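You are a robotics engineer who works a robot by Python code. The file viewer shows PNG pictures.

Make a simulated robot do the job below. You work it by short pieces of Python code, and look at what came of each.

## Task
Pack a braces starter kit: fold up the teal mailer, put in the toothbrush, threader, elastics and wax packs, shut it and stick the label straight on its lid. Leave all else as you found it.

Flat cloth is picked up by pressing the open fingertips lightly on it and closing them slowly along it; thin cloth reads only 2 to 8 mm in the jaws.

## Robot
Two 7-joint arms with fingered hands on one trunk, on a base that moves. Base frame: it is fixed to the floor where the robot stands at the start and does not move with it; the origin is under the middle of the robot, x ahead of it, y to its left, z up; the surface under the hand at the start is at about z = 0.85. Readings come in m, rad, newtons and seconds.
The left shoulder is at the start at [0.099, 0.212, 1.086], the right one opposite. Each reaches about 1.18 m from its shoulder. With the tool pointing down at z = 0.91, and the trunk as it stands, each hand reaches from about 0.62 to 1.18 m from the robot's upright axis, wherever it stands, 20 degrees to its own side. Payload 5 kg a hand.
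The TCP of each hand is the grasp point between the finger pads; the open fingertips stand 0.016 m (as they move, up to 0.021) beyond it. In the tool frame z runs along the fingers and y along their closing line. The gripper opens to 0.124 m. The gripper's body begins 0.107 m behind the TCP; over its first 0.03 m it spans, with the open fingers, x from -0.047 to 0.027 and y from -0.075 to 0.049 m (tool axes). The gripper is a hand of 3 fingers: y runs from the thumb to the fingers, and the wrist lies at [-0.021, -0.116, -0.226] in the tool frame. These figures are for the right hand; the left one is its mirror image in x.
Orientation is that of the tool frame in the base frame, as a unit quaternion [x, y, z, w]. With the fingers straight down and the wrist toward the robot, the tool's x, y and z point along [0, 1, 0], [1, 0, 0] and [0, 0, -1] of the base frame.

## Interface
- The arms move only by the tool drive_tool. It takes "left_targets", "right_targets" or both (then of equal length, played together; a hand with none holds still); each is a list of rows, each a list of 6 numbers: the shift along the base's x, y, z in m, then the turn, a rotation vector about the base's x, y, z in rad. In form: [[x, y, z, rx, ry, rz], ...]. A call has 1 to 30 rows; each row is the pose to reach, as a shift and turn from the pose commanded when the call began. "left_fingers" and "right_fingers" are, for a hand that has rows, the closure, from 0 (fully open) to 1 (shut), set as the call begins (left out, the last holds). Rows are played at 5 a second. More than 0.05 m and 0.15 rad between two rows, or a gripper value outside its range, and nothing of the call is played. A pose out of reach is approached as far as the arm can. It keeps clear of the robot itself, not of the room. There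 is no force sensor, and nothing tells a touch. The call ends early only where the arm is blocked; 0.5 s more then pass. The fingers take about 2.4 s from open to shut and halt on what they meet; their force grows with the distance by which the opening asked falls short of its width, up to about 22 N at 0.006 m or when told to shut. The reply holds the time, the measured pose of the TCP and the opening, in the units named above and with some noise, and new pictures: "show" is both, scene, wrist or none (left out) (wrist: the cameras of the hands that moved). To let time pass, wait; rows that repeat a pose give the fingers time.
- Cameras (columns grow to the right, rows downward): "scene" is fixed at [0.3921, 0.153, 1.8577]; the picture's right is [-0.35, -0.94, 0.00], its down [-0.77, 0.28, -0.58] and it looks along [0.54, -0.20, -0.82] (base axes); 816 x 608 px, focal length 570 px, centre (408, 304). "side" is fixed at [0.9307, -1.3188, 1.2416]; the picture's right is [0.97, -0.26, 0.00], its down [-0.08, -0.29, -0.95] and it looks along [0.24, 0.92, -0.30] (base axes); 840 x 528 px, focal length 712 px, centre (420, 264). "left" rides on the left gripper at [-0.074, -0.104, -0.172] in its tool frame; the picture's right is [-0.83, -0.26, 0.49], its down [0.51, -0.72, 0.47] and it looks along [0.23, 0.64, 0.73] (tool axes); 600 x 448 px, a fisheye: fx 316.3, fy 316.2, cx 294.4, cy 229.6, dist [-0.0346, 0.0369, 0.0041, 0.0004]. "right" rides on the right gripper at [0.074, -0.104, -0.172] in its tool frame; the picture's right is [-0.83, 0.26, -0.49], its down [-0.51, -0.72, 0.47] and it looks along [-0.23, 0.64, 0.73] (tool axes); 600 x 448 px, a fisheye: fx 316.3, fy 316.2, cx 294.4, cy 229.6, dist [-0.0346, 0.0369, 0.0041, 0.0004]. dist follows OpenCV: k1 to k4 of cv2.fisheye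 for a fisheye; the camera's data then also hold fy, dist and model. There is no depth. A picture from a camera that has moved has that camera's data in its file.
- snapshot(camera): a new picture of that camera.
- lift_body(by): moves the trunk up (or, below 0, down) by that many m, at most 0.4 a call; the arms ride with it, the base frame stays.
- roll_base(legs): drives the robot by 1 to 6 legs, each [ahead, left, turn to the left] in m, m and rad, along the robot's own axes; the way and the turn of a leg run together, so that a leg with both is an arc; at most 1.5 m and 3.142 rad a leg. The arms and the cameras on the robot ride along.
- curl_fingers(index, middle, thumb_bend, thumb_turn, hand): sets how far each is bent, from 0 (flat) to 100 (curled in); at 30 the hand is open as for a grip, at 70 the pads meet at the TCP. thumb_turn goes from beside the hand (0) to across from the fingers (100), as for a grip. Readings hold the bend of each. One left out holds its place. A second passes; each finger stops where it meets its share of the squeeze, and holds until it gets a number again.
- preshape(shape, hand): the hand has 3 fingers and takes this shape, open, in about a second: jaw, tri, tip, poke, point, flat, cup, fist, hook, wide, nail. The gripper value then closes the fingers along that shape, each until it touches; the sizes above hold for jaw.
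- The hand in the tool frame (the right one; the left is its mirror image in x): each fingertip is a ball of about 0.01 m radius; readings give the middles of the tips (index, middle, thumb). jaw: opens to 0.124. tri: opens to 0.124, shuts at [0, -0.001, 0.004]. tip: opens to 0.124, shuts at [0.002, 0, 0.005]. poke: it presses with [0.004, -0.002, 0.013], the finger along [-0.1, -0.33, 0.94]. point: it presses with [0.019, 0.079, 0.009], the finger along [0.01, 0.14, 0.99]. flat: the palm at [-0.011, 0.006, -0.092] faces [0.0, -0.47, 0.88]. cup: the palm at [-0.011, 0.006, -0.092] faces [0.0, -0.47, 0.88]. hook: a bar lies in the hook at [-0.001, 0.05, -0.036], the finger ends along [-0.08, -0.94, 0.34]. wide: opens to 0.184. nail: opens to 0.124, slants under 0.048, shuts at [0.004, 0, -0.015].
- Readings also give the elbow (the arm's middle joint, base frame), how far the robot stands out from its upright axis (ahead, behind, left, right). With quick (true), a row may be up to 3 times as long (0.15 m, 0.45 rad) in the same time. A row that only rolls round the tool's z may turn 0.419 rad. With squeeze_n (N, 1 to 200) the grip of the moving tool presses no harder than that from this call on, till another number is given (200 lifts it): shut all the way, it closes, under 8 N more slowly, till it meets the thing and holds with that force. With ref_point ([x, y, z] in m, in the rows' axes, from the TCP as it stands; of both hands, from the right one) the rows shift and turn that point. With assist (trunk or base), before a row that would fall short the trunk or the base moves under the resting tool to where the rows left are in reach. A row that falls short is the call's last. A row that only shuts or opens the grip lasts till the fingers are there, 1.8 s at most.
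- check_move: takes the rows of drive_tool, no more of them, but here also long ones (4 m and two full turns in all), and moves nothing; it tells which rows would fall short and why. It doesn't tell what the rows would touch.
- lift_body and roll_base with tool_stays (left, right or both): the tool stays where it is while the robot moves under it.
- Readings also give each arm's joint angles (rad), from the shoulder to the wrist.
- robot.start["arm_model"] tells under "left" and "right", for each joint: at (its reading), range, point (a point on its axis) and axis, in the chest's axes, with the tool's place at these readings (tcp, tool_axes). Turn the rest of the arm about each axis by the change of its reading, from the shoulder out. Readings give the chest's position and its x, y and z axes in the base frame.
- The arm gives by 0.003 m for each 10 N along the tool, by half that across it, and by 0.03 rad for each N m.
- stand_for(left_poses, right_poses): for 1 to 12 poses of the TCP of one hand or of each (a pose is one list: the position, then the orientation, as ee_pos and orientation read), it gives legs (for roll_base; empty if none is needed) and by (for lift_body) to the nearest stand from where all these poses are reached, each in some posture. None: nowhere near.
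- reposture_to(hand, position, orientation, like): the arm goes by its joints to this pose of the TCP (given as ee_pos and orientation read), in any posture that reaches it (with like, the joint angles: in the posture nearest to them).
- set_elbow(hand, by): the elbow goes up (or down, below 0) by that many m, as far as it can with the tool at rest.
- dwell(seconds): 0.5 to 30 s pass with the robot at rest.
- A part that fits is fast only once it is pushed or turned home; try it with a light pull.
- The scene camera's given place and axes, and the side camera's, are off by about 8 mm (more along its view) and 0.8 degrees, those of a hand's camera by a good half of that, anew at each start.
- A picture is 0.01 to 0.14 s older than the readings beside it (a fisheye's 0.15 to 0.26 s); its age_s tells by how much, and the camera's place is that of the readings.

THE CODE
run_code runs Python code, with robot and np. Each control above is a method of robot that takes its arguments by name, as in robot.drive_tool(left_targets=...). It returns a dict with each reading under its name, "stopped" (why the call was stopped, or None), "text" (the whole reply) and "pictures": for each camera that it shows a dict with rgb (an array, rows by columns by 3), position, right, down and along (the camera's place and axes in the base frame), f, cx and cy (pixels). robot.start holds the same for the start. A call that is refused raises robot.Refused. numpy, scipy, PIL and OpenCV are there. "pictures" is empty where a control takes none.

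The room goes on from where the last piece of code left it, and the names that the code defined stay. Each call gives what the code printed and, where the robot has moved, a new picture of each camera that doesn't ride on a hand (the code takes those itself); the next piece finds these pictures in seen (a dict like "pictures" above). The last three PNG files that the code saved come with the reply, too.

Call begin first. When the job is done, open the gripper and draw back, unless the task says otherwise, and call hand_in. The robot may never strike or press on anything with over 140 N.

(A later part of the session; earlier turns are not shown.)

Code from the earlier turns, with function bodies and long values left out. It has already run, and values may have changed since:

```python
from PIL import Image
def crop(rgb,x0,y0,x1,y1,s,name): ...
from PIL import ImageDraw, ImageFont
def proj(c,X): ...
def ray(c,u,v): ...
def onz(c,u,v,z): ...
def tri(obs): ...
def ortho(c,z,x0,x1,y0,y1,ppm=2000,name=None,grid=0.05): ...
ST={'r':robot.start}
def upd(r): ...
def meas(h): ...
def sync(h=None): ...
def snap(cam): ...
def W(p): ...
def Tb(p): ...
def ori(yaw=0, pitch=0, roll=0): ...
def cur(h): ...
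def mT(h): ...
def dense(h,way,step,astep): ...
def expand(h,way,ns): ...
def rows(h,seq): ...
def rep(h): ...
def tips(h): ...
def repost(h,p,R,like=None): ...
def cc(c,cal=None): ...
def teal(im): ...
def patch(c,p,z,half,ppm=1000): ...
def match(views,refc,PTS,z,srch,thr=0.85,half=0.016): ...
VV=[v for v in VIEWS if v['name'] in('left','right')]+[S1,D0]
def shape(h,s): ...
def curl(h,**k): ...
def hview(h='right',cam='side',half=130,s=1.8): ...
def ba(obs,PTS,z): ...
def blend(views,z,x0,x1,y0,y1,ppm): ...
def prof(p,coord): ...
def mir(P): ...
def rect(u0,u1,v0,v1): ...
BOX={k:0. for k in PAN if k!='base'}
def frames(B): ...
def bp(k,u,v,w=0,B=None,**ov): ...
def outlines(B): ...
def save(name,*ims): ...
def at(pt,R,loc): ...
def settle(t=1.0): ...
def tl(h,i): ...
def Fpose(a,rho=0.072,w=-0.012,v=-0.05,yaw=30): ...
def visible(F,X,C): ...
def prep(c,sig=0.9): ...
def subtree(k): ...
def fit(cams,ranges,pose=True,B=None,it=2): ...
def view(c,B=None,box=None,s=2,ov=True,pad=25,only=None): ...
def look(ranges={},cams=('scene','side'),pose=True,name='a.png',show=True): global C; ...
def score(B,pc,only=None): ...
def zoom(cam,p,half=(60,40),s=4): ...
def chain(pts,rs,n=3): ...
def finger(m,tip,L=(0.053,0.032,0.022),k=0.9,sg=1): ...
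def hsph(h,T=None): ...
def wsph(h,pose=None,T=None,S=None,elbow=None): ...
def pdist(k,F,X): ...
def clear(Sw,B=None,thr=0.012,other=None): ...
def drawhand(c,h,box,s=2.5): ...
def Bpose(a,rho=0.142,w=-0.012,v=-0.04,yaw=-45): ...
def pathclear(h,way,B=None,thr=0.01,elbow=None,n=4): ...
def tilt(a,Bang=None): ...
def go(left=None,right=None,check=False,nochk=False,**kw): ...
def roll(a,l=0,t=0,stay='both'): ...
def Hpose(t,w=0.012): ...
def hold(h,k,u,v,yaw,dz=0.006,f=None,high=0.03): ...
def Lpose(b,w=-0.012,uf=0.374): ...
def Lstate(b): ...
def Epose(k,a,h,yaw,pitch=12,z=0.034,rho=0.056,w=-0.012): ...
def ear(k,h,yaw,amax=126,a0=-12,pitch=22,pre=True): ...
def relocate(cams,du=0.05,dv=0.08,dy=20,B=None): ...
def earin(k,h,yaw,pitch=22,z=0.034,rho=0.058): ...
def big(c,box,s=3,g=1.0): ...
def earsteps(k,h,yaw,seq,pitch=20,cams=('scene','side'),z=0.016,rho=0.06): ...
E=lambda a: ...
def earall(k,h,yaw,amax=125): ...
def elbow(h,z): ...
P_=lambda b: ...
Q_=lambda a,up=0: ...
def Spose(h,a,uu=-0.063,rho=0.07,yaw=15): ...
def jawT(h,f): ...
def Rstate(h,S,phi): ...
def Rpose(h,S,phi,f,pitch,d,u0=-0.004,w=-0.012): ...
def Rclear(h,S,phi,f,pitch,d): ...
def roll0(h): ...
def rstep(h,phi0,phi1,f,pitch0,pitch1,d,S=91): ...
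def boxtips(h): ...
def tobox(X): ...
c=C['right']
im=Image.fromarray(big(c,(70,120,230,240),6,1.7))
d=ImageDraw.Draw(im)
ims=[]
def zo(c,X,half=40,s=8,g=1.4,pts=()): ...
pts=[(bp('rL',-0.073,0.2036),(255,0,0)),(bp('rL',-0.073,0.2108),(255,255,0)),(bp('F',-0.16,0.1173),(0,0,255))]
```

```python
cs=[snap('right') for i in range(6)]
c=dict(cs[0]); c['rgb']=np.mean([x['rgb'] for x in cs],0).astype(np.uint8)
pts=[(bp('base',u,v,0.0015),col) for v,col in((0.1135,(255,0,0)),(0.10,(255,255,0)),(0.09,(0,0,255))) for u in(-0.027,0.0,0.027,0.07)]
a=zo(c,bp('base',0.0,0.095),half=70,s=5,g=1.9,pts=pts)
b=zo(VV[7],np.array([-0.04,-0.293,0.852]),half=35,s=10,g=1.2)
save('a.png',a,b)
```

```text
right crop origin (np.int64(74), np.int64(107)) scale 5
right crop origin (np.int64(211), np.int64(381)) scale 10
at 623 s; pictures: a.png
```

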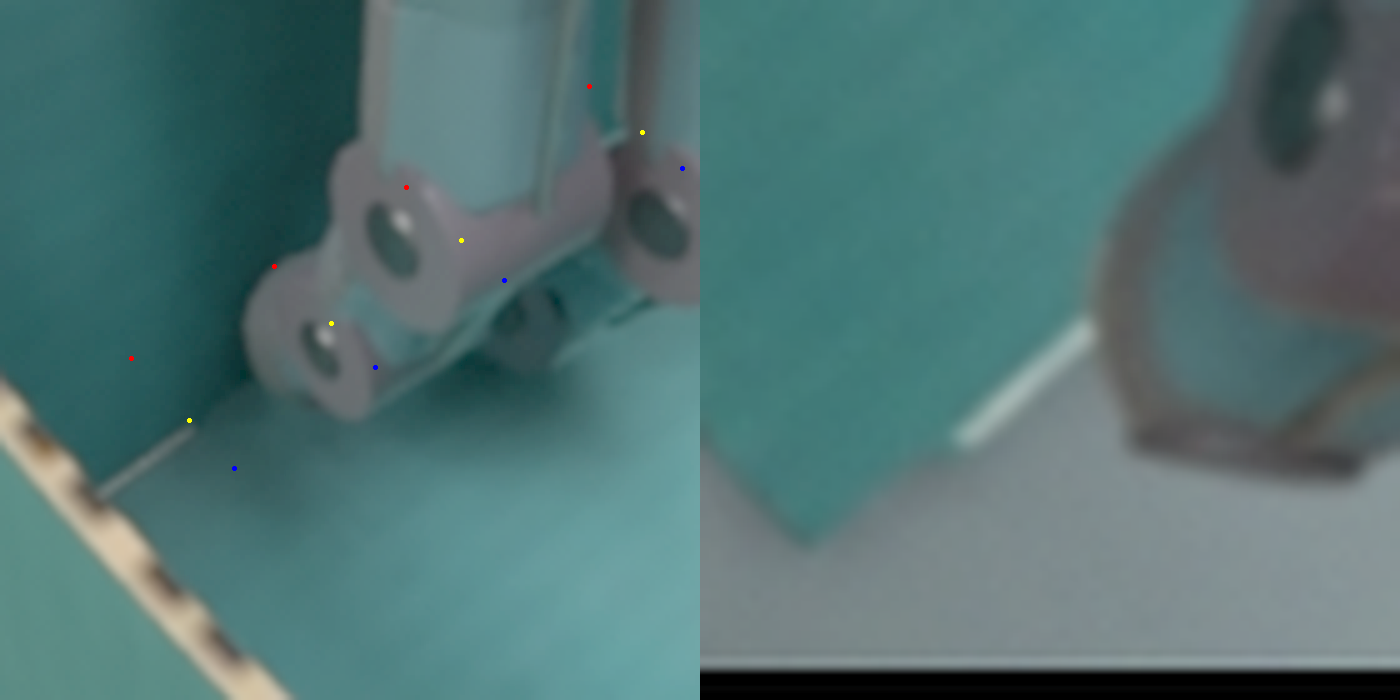

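```python
def pz(h,v,z,pitch=0,yaw=0,u=-0.004):
    s=1 if h=='left' else -1
    return (bp('base',u,s*v,z),ori(BOX['yaw']-s*(90+yaw),pitch,0))
for a in[(0.114,0.025,0,0),(0.114,0.025,-5,0),(0.114,0.024,5,0),(0.115,0.023,0,4),(0.115,0.023,0,-4),(0.117,0.022,0,0)]:
    go(left=pz('left',*a),step=0.002,astep=0.03,lf=1.0,quiet=True); settle(0.7); boxtips('left')
save('a.png',big(snap('right'),(0,60,260,280),2.5,1.6)); look(show=False)
```

```text
err [-0.9  2.7 -4.5] [[-0.0122, 0.0963, 0.0164], [0.0103, 0.0946, 0.0163], [-0.0042, 0.1285, 0.018]] 0.0217
err [ 2.3  2.8 -2.6] [[-0.0097, 0.0995, 0.018], [0.0139, 0.0986, 0.0172], [-0.0012, 0.1255, 0.0212]] 0.0138
err [ 1.3  3.1 -3. ] [[-0.0107, 0.1001, 0.0182], [0.0125, 0.1001, 0.0197], [-0.0021, 0.125, 0.0186]] 0.0119
err [ 1.7  2.  -1.7] [[-0.0117, 0.1006, 0.0174], [0.0115, 0.0997, 0.0182], [-0.003, 0.125, 0.0187]] 0.0115
err [ 0.1  2.8 -0.7] [[-0.0106, 0.1016, 0.0185], [0.0119, 0.101, 0.0193], [-0.0028, 0.1253, 0.0205]] 0.0121
err [ 0.7 -0.4 -0.8] [[-0.0116, 0.0993, 0.017], [0.0131, 0.0996, 0.0193], [-0.0037, 0.1233, 0.0195]] 0.0132
{'F': 89.0, 'B': 87.0, 'lid': 2.0, 'eFL': 92.0, 'eBL': 93.0, 'SL': 90.0, 'rL': 90.0, 'iL': 76.0, 'eFR': 98.0, 'eBR': 98.0, 'u': -0.071, 'v': 0.0389, 'yaw': 6.5}
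at 634 s; pictures: scene, side, a.png
```

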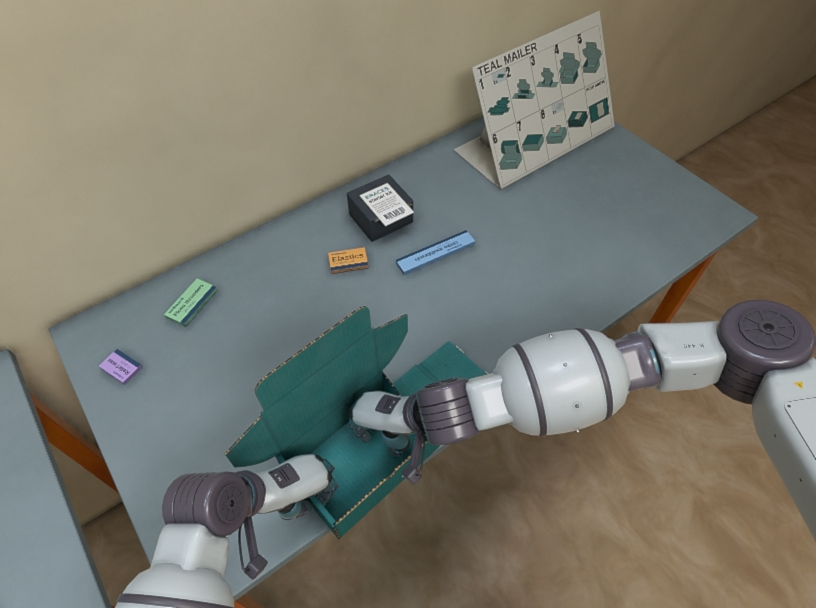

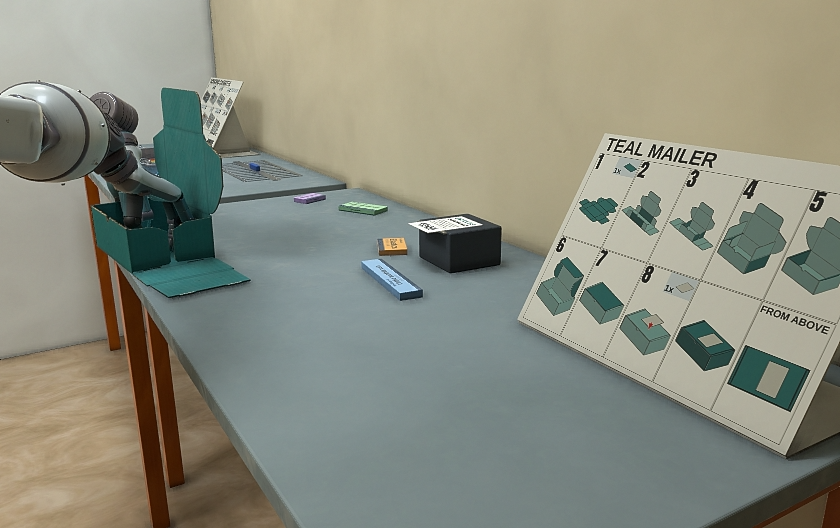

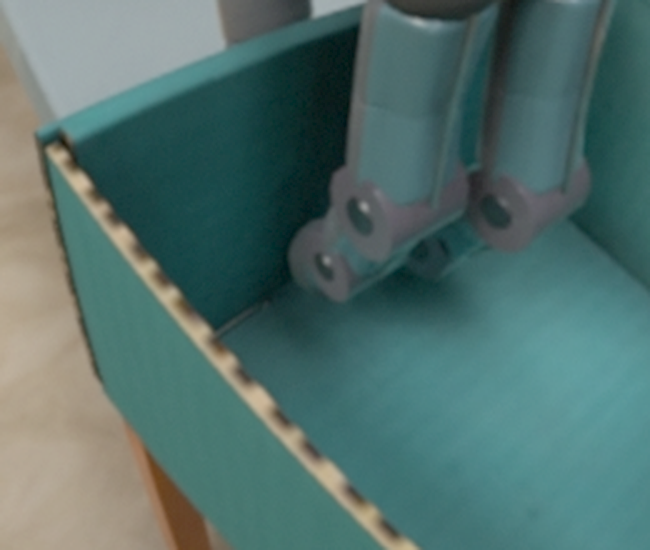

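```python
go(left=pz('left',0.113,0.024),lf=0.7,step=0.003,quiet=True); settle(1.0)
go(left=pz('left',0.113,0.13),step=0.02,quiet=True); settle(0.5)
BOX.update(rL=90,iL=90,eFL=90,eBL=90)
look({'SL':(80,95),'F':(84,95),'B':(82,93)},cams=('scene','side','left','right'),show=False)
cs=[snap('right') for i in range(4)]; c=dict(cs[0]); c['rgb']=np.mean([x['rgb'] for x in cs],0).astype(np.uint8)
pts=[(bp('base',u,v,0.0015),col) for v,col in((0.1135,(255,0,0)),(0.10,(255,255,0))) for u in(-0.027,0.0,0.027,0.07)]
save('a.png',zo(c,bp('base',0.0,0.11,0.01),half=90,s=4,g=1.9,pts=pts),big(C['left'],(200,150,500,448),2.2,1.4))
```

```text
{'F': 92.0, 'B': 87.0, 'lid': 2.0, 'eFL': 90.0, 'eBL': 90.0, 'SL': 90.0, 'rL': 90.0, 'iL': 90.0, 'eFR': 98.0, 'eBR': 98.0, 'u': -0.0692, 'v': 0.0383, 'yaw': 6.0}
right crop origin (np.int64(46), np.int64(68)) scale 4
at 639 s; pictures: scene, side, a.png
```

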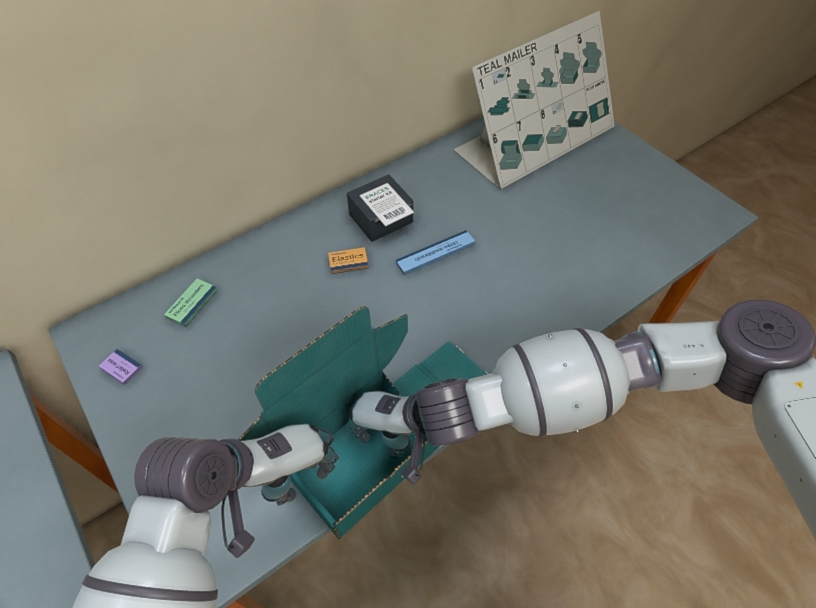

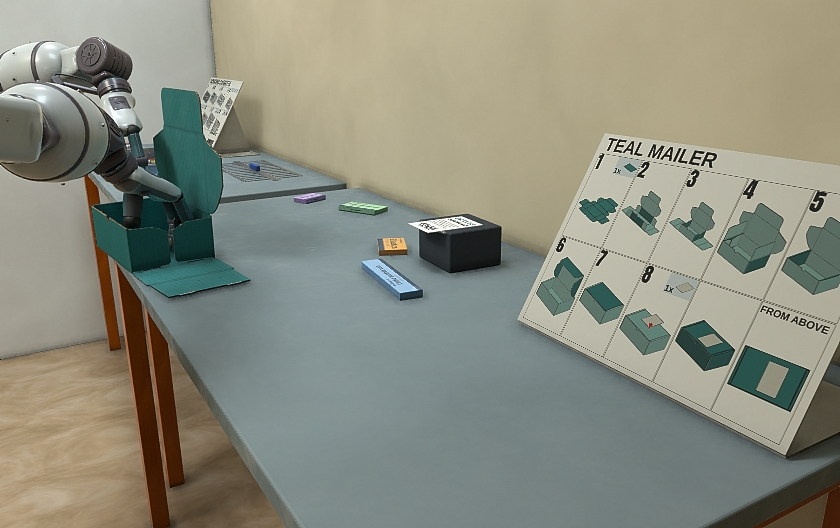

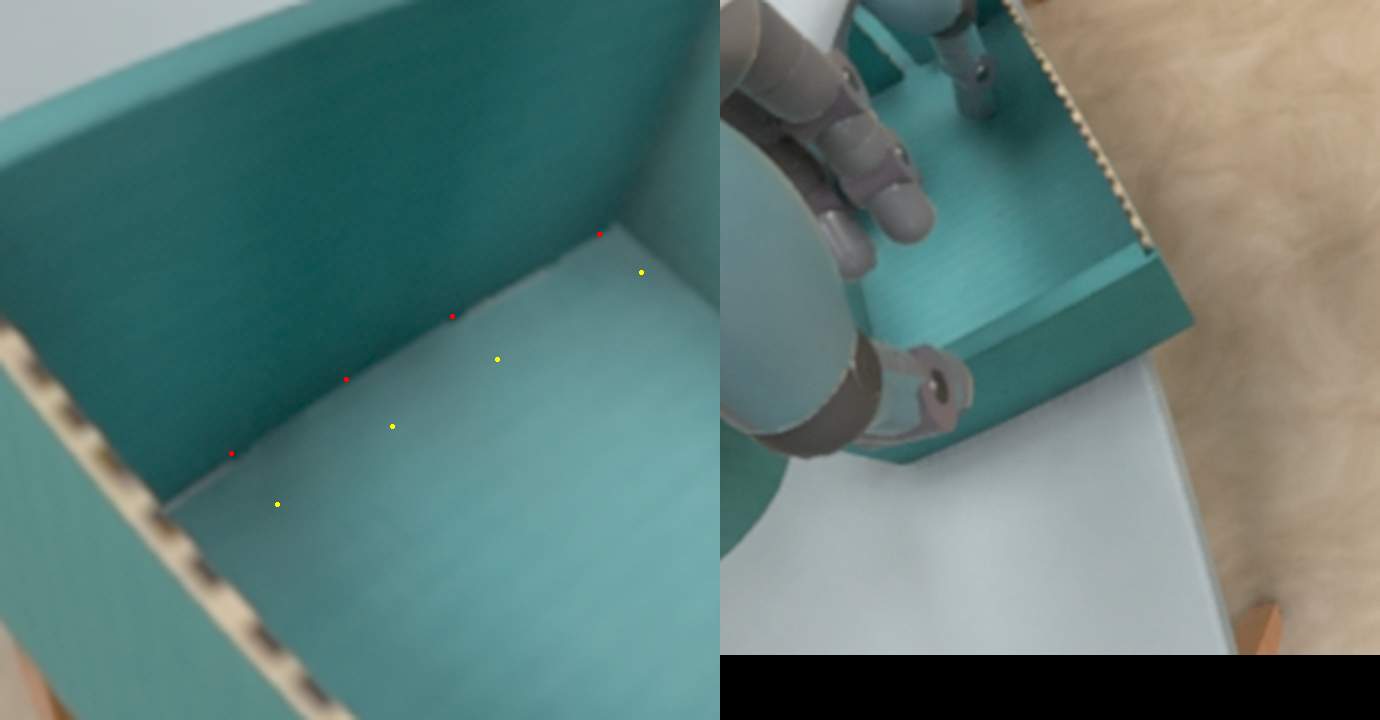

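```python
p,R=cur('right')
go(right=[(p+[0,0,0.03],None),(p+[-0.008,0,0.13],None),([-0.12,-0.28,1.03],ori(50,15,0))],step=0.02,quiet=True)
shape('right','flat')
def movebox(h,u,v,yaw,grip,z=0.045,sq=20):
    go(**{h:grip(z+0.08),h[0]+'f':0.68},step=0.02,quiet=True); go(**{h:grip(z)},step=0.015,quiet=True)
    go(**{h:grip(z),h[0]+'f':1.0},squeeze_n=sq,quiet=True); settle(0.7); print('gap',ST['r'][h+'_finger_gap'])
    u0,v0,y0=BOX['u'],BOX['v'],BOX['yaw']; way=[]
    for t in np.linspace(0,1,11)[1:]:
        BOX.update(u=u0+(u-u0)*t,v=v0+(v-v0)*t,yaw=y0+(yaw-y0)*t); way.append(grip(z+0.001))
    go(**{h:way},step=0.008,astep=0.03); settle(0.5)
    go(**{h:grip(z+0.001),h[0]+'f':0.68},squeeze_n=200,quiet=True); settle(0.5); go(**{h:grip(z+0.09)},step=0.02,quiet=True)
    relocate([snap('scene'),snap('side')],0.015,0.015,6)
movebox('left',-0.069,0.02,-7,lambda z:pz('left',0.117,z,u=0.0))
look({'F':(84,95),'B':(82,93),'eFR':(85,105),'eBR':(85,105)},cams=('scene','side','right'))
```

```text
right flat [5.0, 6.0, 33.0, 15.0] [[0.0159, 0.1122, -0.0238], [-0.015, 0.1215, -0.0164], [0.0575, 0.0655, -0.056]] 0.1187
gap 0.0055
left at [-0.0539  0.135   0.8978] err mm [ 0.8 -1.1 -0.2] rot err deg [-0.2 -0.1 -0.3] J [ 1.67  0.61 -1.18  1.35  1.8  -1.33 -1.08]
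{'F': 91.0, 'B': 88.0, 'lid': 2.0, 'eFL': 90.0, 'eBL': 90.0, 'SL': 90.0, 'rL': 90.0, 'iL': 90.0, 'eFR': 97.0, 'eBR': 93.0, 'u': -0.0588, 'v': 0.0182, 'yaw': -3.2}
at 657 s; pictures: scene, side, a.png
```

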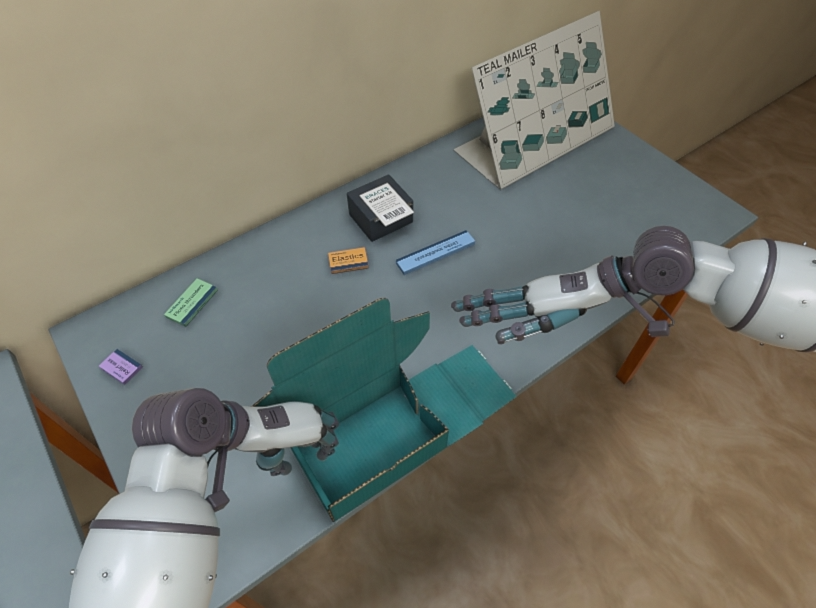

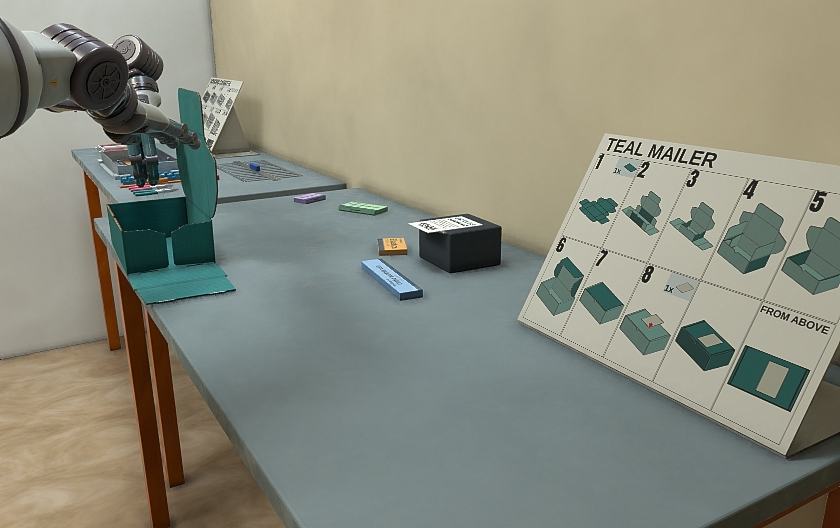

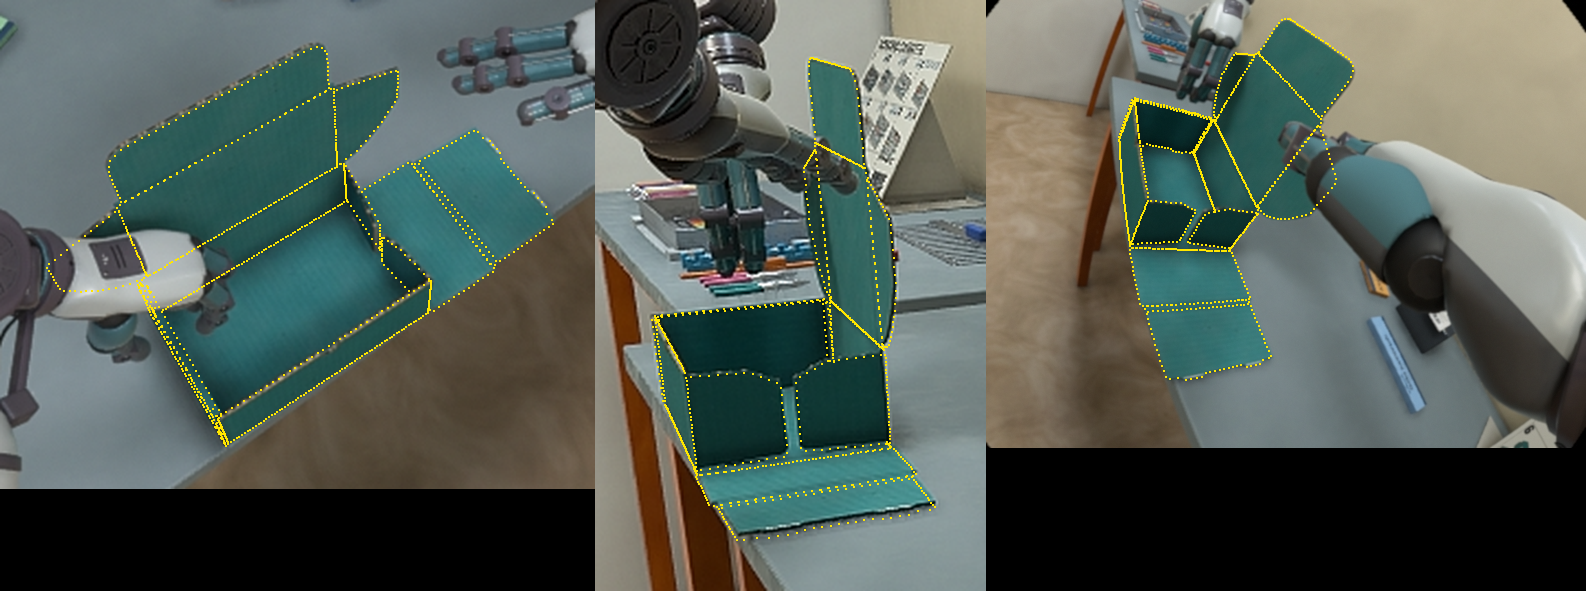

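```python
movebox('left',-0.075,0.02,-8.5,lambda z:pz('left',0.117,z,u=0.0))
look({'F':(84,95),'B':(82,93)},cams=('scene','side','right'),show=False)
print(bp('SR',-0.078,-0.19))
def holdin(h,v,u=0.0,first=True):
    s=1 if h=='right' else -1
    R=ori(BOX['yaw']+14*s,0.5,0); q=bp('base',u,v); q[2]=0.8675
    if first:
        way=[(q+[-0.02,0,0.15],R),(q+[-0.005,0,0.08],R),(q+[0,0,0.012],R)]
        go(**{h:way[0],h[0]+'f':0.7},quiet=True); settle(0.7); pathclear(h,way[1:],thr=0.003); go(**{h:way[1:]},step=0.015,quiet=True)
    else:
        go(**{h:(cur(h)[0]+[0,0,0.02],None)},step=0.006,quiet=True); go(**{h:(q+[0,0,0.012],R)},step=0.012,quiet=True)
    go(**{h:(q+[0,0,-0.009],R)},step=0.006); settle(0.5)
go(left=(cur('left')[0]+[-0.04,0,0.03],ori(-55,0,0)),quiet=True)
holdin('left',-0.03,0.002)
look({'F':(84,95),'B':(82,93)},cams=('scene','side','left'))
```

```text
gap 0.0053
left at [-0.0573  0.1361  0.8957] err mm [ 0.4  0.4 -2.3] rot err deg [0.  0.  0.1] J [ 1.68  0.62 -1.18  1.35  1.8  -1.34 -1.09]
{'F': 92.0, 'B': 88.0, 'lid': 2.0, 'eFL': 90.0, 'eBL': 90.0, 'SL': 90.0, 'rL': 90.0, 'iL': 90.0, 'eFR': 97.0, 'eBR': 93.0, 'u': -0.0685, 'v': 0.0208, 'yaw': -4.8}
[-0.1622 -0.162   0.852 ]
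1 1 middle-lid:3
1 2 middle-B:1 middle-lid:3
1 3 middle-B:0
left at [-0.069  -0.0105  0.8695] err mm [ 0.1 -1.2 11. ] rot err deg [ 0.3  0.3 -0. ] J [ 1.7   0.51 -1.4   1.73  0.75 -1.2   0.96]
{'F': 89.0, 'B': 88.0, 'lid': 2.0, 'eFL': 90.0, 'eBL': 90.0, 'SL': 90.0, 'rL': 90.0, 'iL': 90.0, 'eFR': 97.0, 'eBR': 93.0, 'u': -0.0671, 'v': 0.0212, 'yaw': -4.3}
at 677 s; pictures: scene, side, a.png
```

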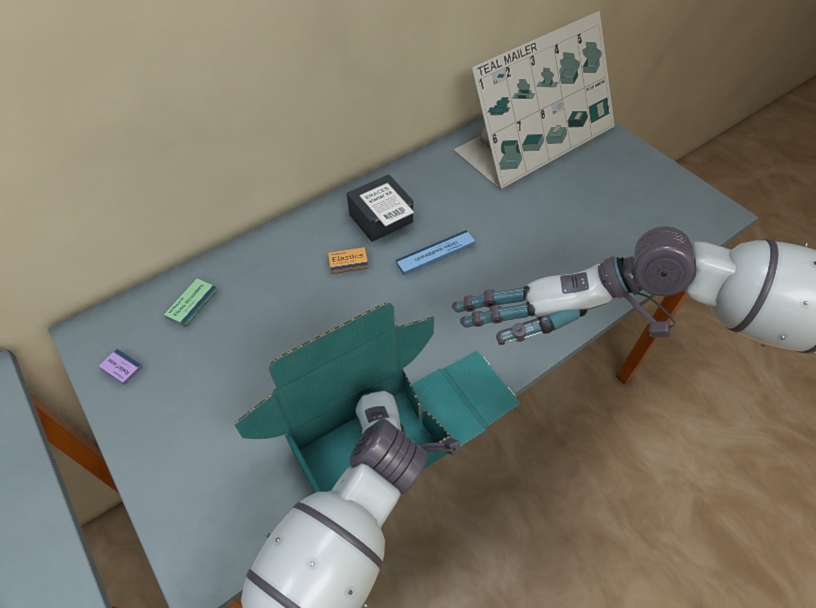

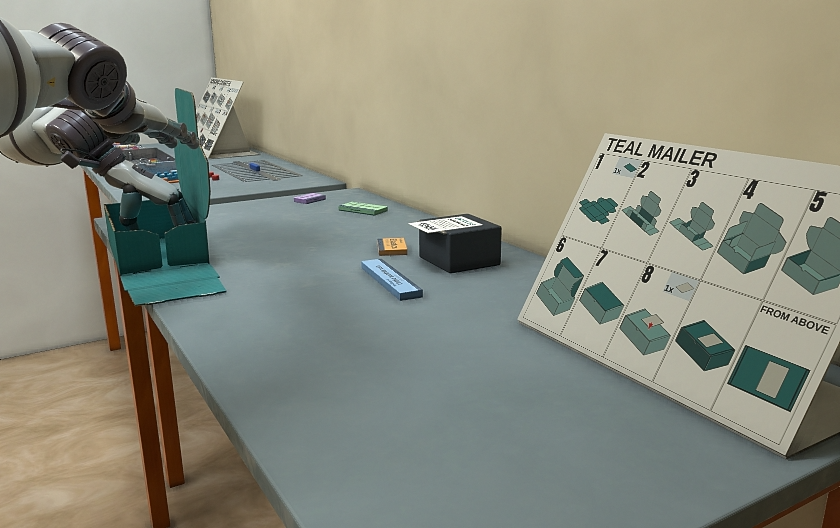

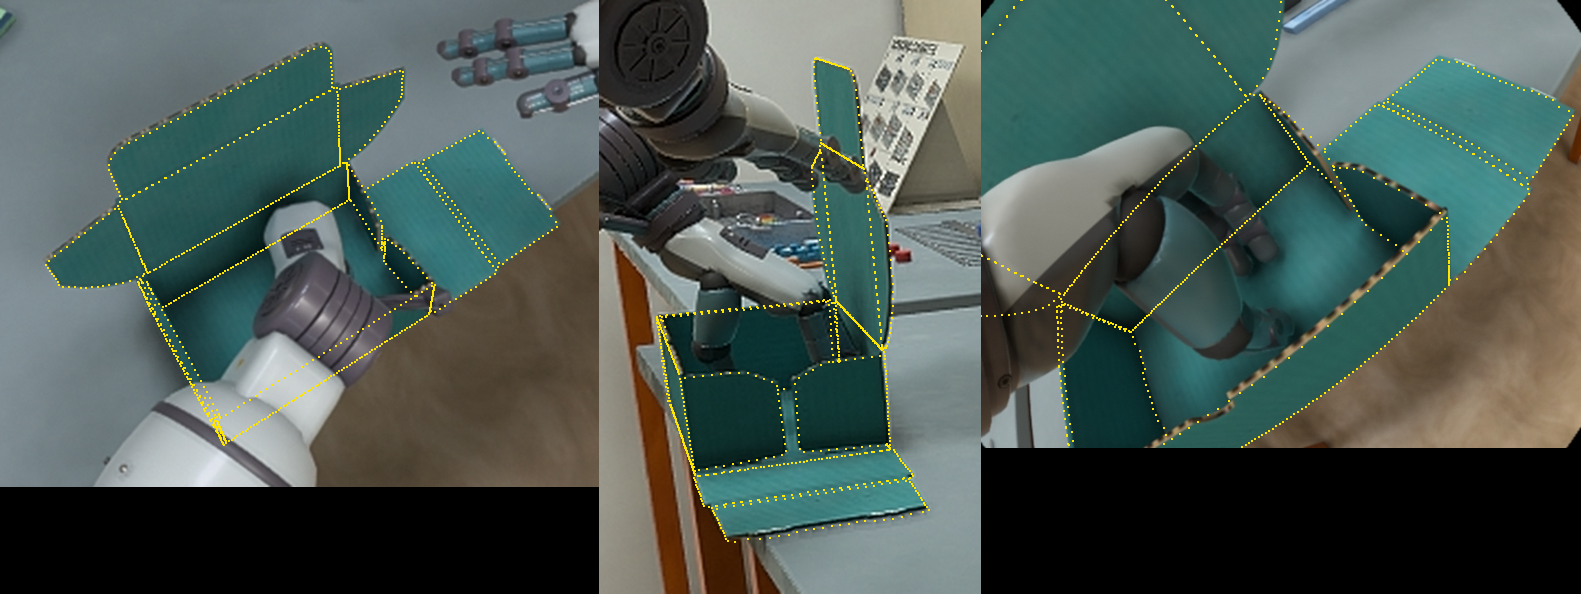

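```python
lr=tl('right',1); pre=Spose('right',-14,uu=-0.070)
wayr=[at([-0.12,-0.26,1.03],ori(50,15,0),lr),at([-0.21,-0.26,0.98],ori(45,20,0),lr),at([-0.21,-0.19,0.86],ori(20,35,0),lr),(pre[0]+[-0.05,0,0],pre[1]),pre]
pathclear('right',wayr,elbow=np.array([-0.6,-0.6,1.0]))
for a in(0,30,60,90): print(a,clear(wsph('right',Spose('right',a,uu=-0.07 if a<15 else -0.056),elbow=np.array([-0.6,-0.6,1.0])),{**BOX,'SR':a},0.008,wsph('left')))
go(right=wayr+[Spose('right',a) for a in(0,30,60,90)],check=True)
go(right=wayr[:-1]); go(right=pre,step=0.01)
go(right=[Spose('right',a,uu=np.interp(a,[8,25],[-0.070,-0.056])) for a in range(-10,66,5)],step=0.01); settle(0.5)
BOX['SR']=65; look({'SR':(50,75),'rR':(-10,10)},cams=('scene','side','left'))
```

```text
4 3 middle-TABLE:6
0 middle-SR:-2 middle-rR:4 middle-TABLE:7 index-SR:8
30 middle-SR:-6 index-SR:-3 middle-rR:-2 middle-iR:3
60 index-SR:-5 middle-SR:-5 middle-rR:-2 middle-iR:3
90 index-SR:-7 index-F:-4 index-eFR:-4 middle-SR:-4 middle-rR:-2 middle-F:-1 middle-eFR:-1 middle-iR:3
every row is in reach
right fingertips at the last pose, as now bent (base frame): [[0.71, -0.048, 0.896], [0.732, -0.049, 0.922], [0.65, -0.066, 0.874]]
right at [-0.2836 -0.1613  0.7199] err mm [ 3.  -1.7 -0.7] rot err deg [ 0. -0.  0.] J [ 1.52  1.05 -2.12  2.16 -0.88 -1.22  2.11]
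right at [-0.2339 -0.1616  0.721 ] err mm [ 2.6 -2.1  0.4] rot err deg [ 0. -0.  0.] J [ 1.55  1.02 -2.06  2.09 -0.82 -1.14  2.11]
right at [-0.2263 -0.2162  0.8521] err mm [ 0.4 -2.2 -0.9] rot err deg [ 0.1  0.2 -0.3] J [ 1.9   1.   -2.15  2.35 -0.26 -1.46  1.03]
{'F': 89.0, 'B': 88.0, 'lid': 2.0, 'eFL': 90.0, 'eBL': 90.0, 'SL': 90.0, 'rL': 90.0, 'iL': 90.0, 'eFR': 97.0, 'eBR': 93.0, 'SR': 67.0, 'rR': 3.0, 'u': -0.0675, 'v': 0.0224, 'yaw': -4.8}
at 691 s; pictures: scene, side, a.png
```

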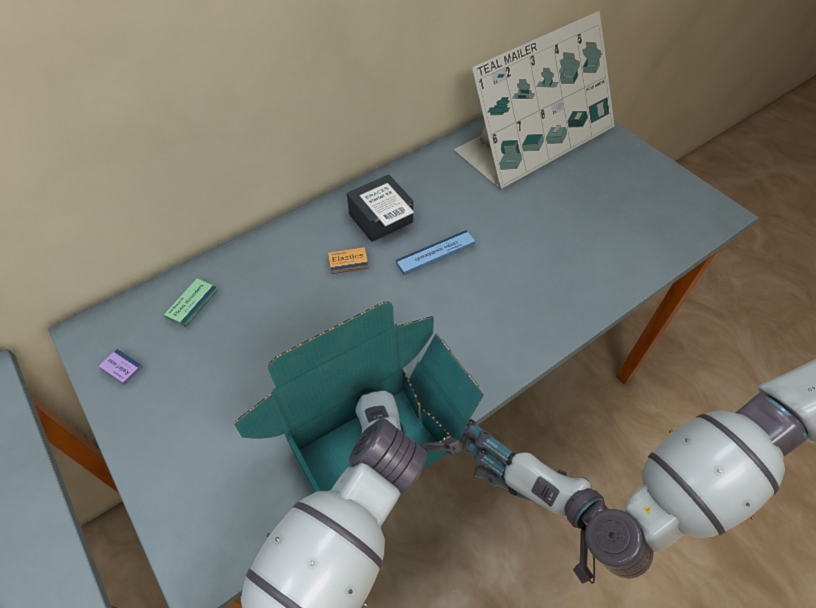

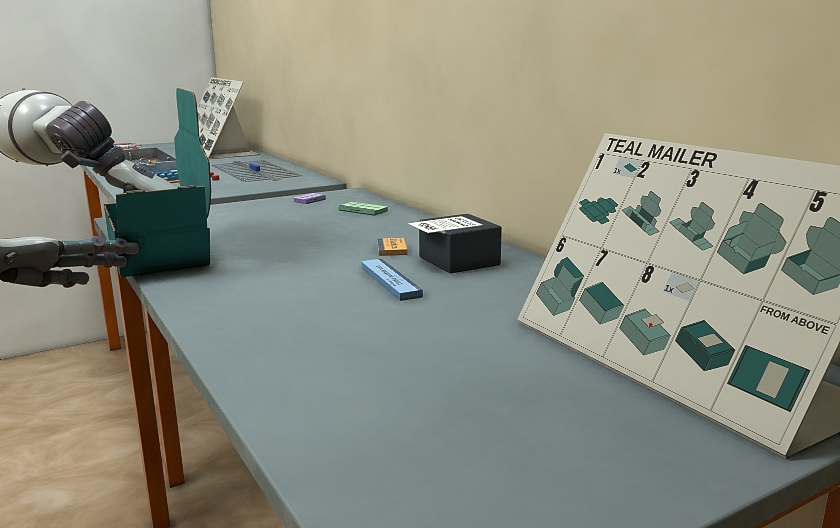

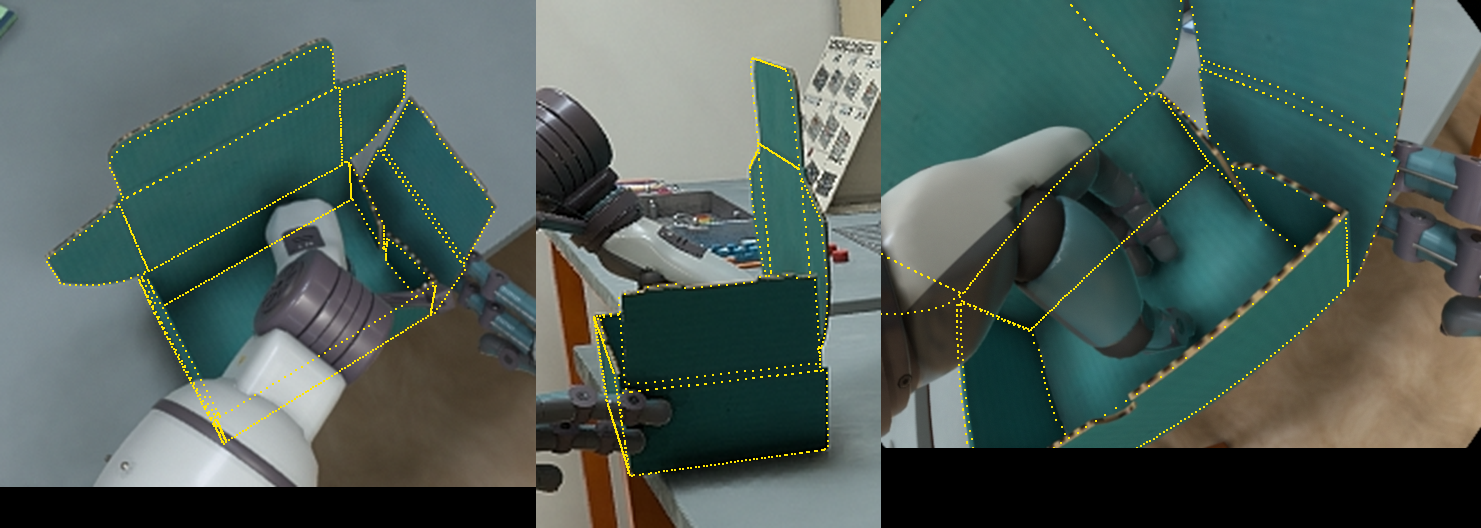

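```python
go(right=[Spose('right',a,uu=-0.056) for a in(70,75,79)],step=0.01,quiet=True); settle(0.5)
BOX['SR']=81; look({'SR':(70,92),'rR':(-10,10),'B':(82,93)},cams=('scene','left'),show=False)
assert abs(BOX['rR'])<8 and BOX['SR']>76
go(right=[Spose('right',a,uu=-0.056) for a in(83,86,88)],step=0.01); settle(4)
BOX['SR']=90; look({'SR':(80,95)},cams=('scene','left'),show=False)
go(right=[Spose('right',a,uu=-0.056) for a in range(85,39,-5)],step=0.01,quiet=True); settle(0.5)
BOX['SR']=62; BOX['rR']=0; look({'SR':(45,75)},cams=('scene','side','left'),show=False)
p,R=cur('right')
way=[(p+[-0.04,-0.01,0],R),at([-0.20,-0.28,0.98],ori(45,20,0),lr),([-0.14,-0.33,1.05],ori(75,10,0))]
pathclear('right',way,elbow=np.array([-0.56,-0.65,1.08])); go(right=way)
shape('right','jaw'); settle(0.5)
holdin('left',0.042,-0.001,first=False)
look({'F':(84,95),'B':(82,93),'SR':(55,75)},cams=('scene','side','left'),show=False)
for a in[(91,90,.41,25,.06),(91,130,.57,5,.06),(91,180,.9,0,.06)]: Rclear('right',*a)
roll0('right')
```

```text
{'F': 89.0, 'B': 87.0, 'lid': 2.0, 'eFL': 90.0, 'eBL': 90.0, 'SL': 90.0, 'rL': 90.0, 'iL': 90.0, 'eFR': 97.0, 'eBR': 93.0, 'SR': 82.0, 'rR': 5.0, 'u': -0.0687, 'v': 0.0224, 'yaw': -4.6}
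right at [-0.2286 -0.2016  0.894 ] err mm [ 1.3 -6.1 -1.4] rot err deg [-0.1  0.1 -0.6] J [ 1.99  0.85 -2.16  2.38 -0.11 -1.71  0.76]
{'F': 89.0, 'B': 87.0, 'lid': 2.0, 'eFL': 90.0, 'eBL': 90.0, 'SL': 90.0, 'rL': 90.0, 'iL': 90.0, 'eFR': 97.0, 'eBR': 93.0, 'SR': 89.0, 'rR': 5.0, 'u': -0.0666, 'v': 0.0248, 'yaw': -5.4}
{'F': 89.0, 'B': 87.0, 'lid': 2.0, 'eFL': 90.0, 'eBL': 90.0, 'SL': 90.0, 'rL': 90.0, 'iL': 90.0, 'eFR': 97.0, 'eBR': 93.0, 'SR': 66.0, 'u': -0.0662, 'v': 0.0243, 'yaw': -5.4}
right at [-0.1387 -0.3281  1.0498] err mm [ 1.3  1.9 -0.2] rot err deg [ 0.   0.1 -0.1] J [ 1.97  1.21 -1.42  1.6   2.23 -1.17 -1.04]
right jaw [30.0, 29.0, 32.0, 91.0] [[0.0092, 0.0731, 0.0028], [-0.0147, 0.0736, 0.0054], [0.0092, -0.0646, 0.0052]] 0.1172
left at [-0.0635  0.0664  0.8689] err mm [-0.2  0.2 10.4] rot err deg [ 0.1  0.4 -0.1] J [ 1.7   0.65 -1.4   1.78  0.8  -1.13  0.88]
{'F': 89.0, 'B': 87.0, 'lid': 2.0, 'eFL': 90.0, 'eBL': 90.0, 'SL': 90.0, 'rL': 90.0, 'iL': 90.0, 'eFR': 97.0, 'eBR': 93.0, 'SR': 65.0, 'u': -0.0659, 'v': 0.0242, 'yaw': -5.4}
91 90 middle-iR:0 index-iR:1 | middle-base:0 index-base:1 middle-TABLE:2 index-TABLE:3 middle-B:3 thumb-base:3 thumb-TABLE:5 thumb-F:7
91 130 index-iR:0 middle-iR:1 thumb-SR:2 | middle-base:0 index-base:1 middle-TABLE:2 index-TABLE:3 middle-B:3 thumb-base:3 thumb-TABLE:5 thumb-F:7
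91 180 index-eFR:-3 index-iR:0 middle-iR:1 middle-eBR:2 thumb-SR:3 middle-eFR:5 index-SR:7 | middle-base:0 index-base:1 middle-TABLE:2 index-TABLE:3 middle-B:3 thumb-base:3 thumb-TABLE:5 thumb-F:7


right at [-0.0975 -0.2337  0.9362] err mm [ 0.4  0.1 -1.3] rot err deg [ 0.2 -0.1 -0. ] J [ 1.29  0.91 -0.85  1.28  2.67 -1.27 -1.62]
[-0.5353 -0.5391  1.0348]
right at [-0.0874 -0.1445  0.9812] err mm [ 2.  -1.   1.5] rot err deg [ 0.1 -0.3 -0. ] J [ 1.32  0.83 -0.77  1.44  2.41 -1.14 -1.36]
{'F': 89.0, 'B': 87.0, 'lid': 2.0, 'eFL': 90.0, 'eBL': 90.0, 'SL': 90.0, 'rL': 90.0, 'iL': 90.0, 'eFR': 97.0, 'eBR': 93.0, 'SR': 94.0, 'rR': -5.0, 'u': -0.0654, 'v': 0.0256, 'yaw': -5.3}
right at [-0.0829 -0.0952  0.9759] err mm [ 1.5 -0.2  0. ] rot err deg [-0.1 -0.3  0.2] J [ 1.48  0.81 -0.94  1.51  2.18 -1.08 -1.15]
{'F': 89.0, 'B': 87.0, 'lid': 2.0, 'eFL': 90.0, 'eBL': 90.0, 'SL': 90.0, 'rL': 90.0, 'iL': 90.0, 'eFR': 97.0, 'eBR': 93.0, 'SR': 87.0, 'rR': 28.0, 'iR': 23.0, 'u': -0.0647, 'v': 0.0251, 'yaw': -5.4}
at 723 s; pictures: scene, side, a.png
```

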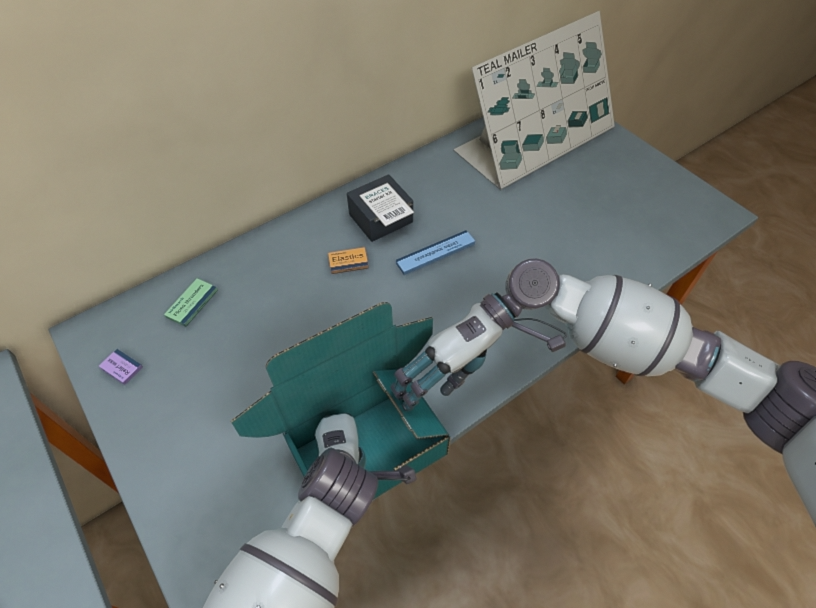

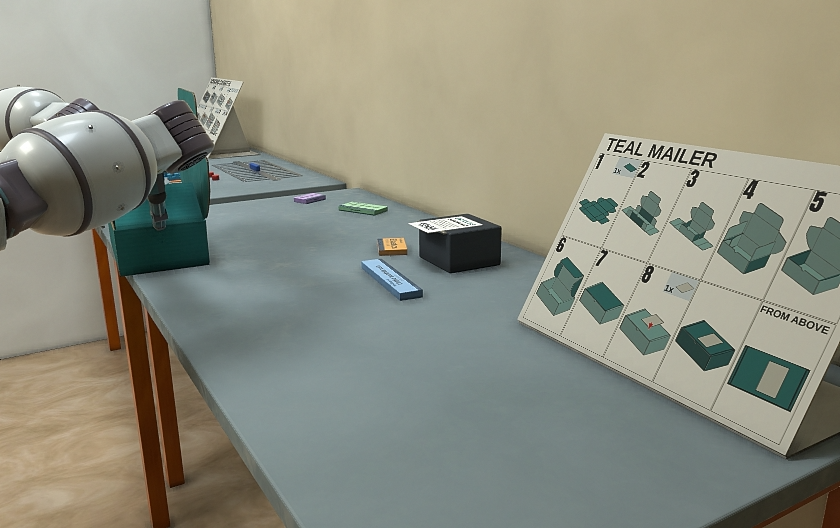

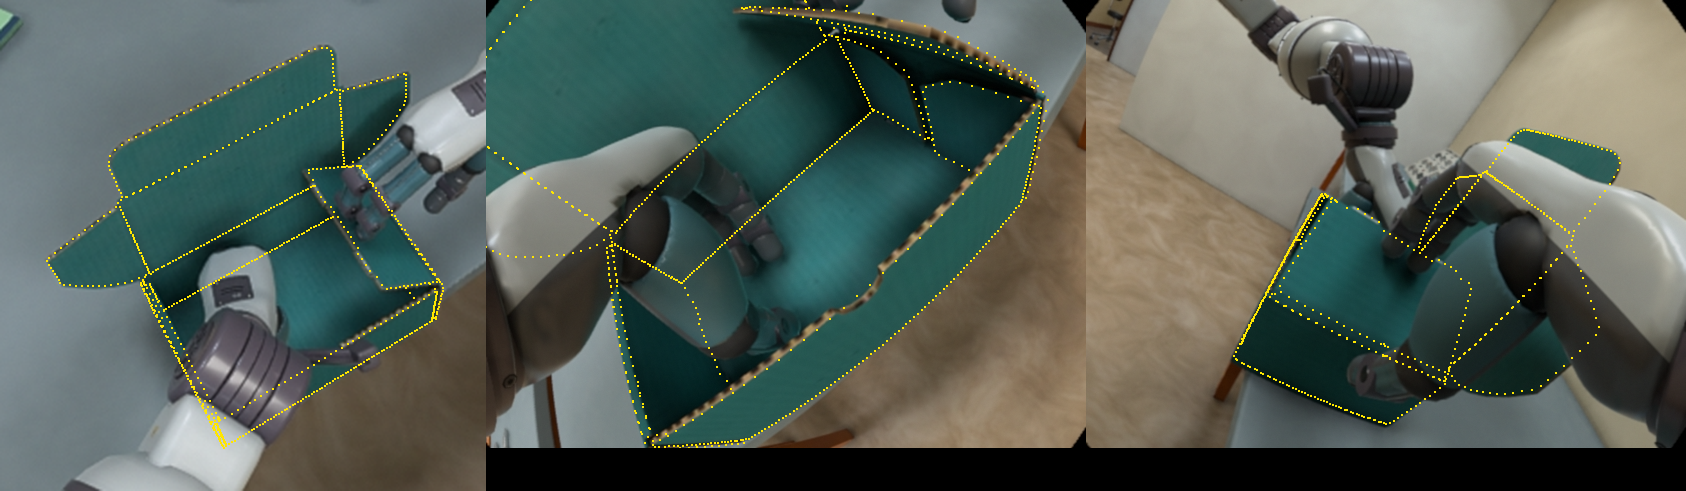

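```python
BOX['SR']=90
ims=[]
for a in[(45,88,0.4,30,25,0.062),(88,100,0.46,25,20,0.06),(100,115,0.53,20,13,0.06),(115,130,0.6,13,5,0.06),(130,142,0.66,5,1,0.057),(142,154,0.72,1,0,0.056)]:
    c=rstep('right',*a)
    if a[1] in(115,154): ims.append(big(c,(320,0,600,280),1.7,1.6))
    look(cams=('scene','right'),show=False) if a[1] in (100,130) else None
    if np.linalg.norm(mT('right')[0]-cur('right')[0])>0.006: print('resisted'); break
else:
    go(right=pz('right',0.107,0.022),step=0.004,rf=0.73,quiet=True); settle(0.5); boxtips('right'); ims.append(big(snap('left'),(320,0,600,280),1.7,1.6))
save('a.png',*ims)
```

```text
phi 88 err [ 1.2 -1.2  0.9] tips(box) [[-0.015, -0.054, 0.104], [0.01, -0.052, 0.103], [-0.006, -0.14, 0.064]]
phi 100 err [ 0.9 -0.7  1. ] tips(box) [[-0.015, -0.056, 0.088], [0.01, -0.055, 0.09], [-0.007, -0.133, 0.062]]
{'F': 89.0, 'B': 87.0, 'lid': 2.0, 'eFL': 90.0, 'eBL': 90.0, 'SL': 90.0, 'rL': 90.0, 'iL': 90.0, 'eFR': 97.0, 'eBR': 93.0, 'SR': 90.0, 'rR': 50.0, 'iR': 50.0, 'u': -0.067, 'v': 0.0228, 'yaw': -4.9}
phi 115 err [ 1.6 -1.3  1.7] tips(box) [[-0.014, -0.058, 0.073], [0.01, -0.055, 0.075], [-0.006, -0.131, 0.058]]
phi 130 err [ 0.7 -3.3 -0.2] tips(box) [[-0.015, -0.065, 0.056], [0.01, -0.064, 0.056], [-0.007, -0.131, 0.051]]
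{'F': 89.0, 'B': 87.0, 'lid': 2.0, 'eFL': 90.0, 'eBL': 90.0, 'SL': 90.0, 'rL': 90.0, 'iL': 90.0, 'eFR': 97.0, 'eBR': 93.0, 'SR': 90.0, 'rR': 65.0, 'iR': 65.0, 'u': -0.0672, 'v': 0.0219, 'yaw': -5.2}
phi 142 err [ 3.  -0.6  1.5] tips(box) [[-0.012, -0.07, 0.049], [0.01, -0.068, 0.05], [-0.004, -0.131, 0.049]]
phi 154 err [1.6 0.7 0. ] tips(box) [[-0.015, -0.077, 0.039], [0.008, -0.076, 0.038], [-0.006, -0.13, 0.041]]
err [ 2.8 -1.3  0.2] [[-0.0087, -0.0813, 0.0171], [0.0146, -0.0822, 0.0172], [-0.0013, -0.1352, 0.0179]] 0.035
at 737 s; pictures: scene, side, a.png
```

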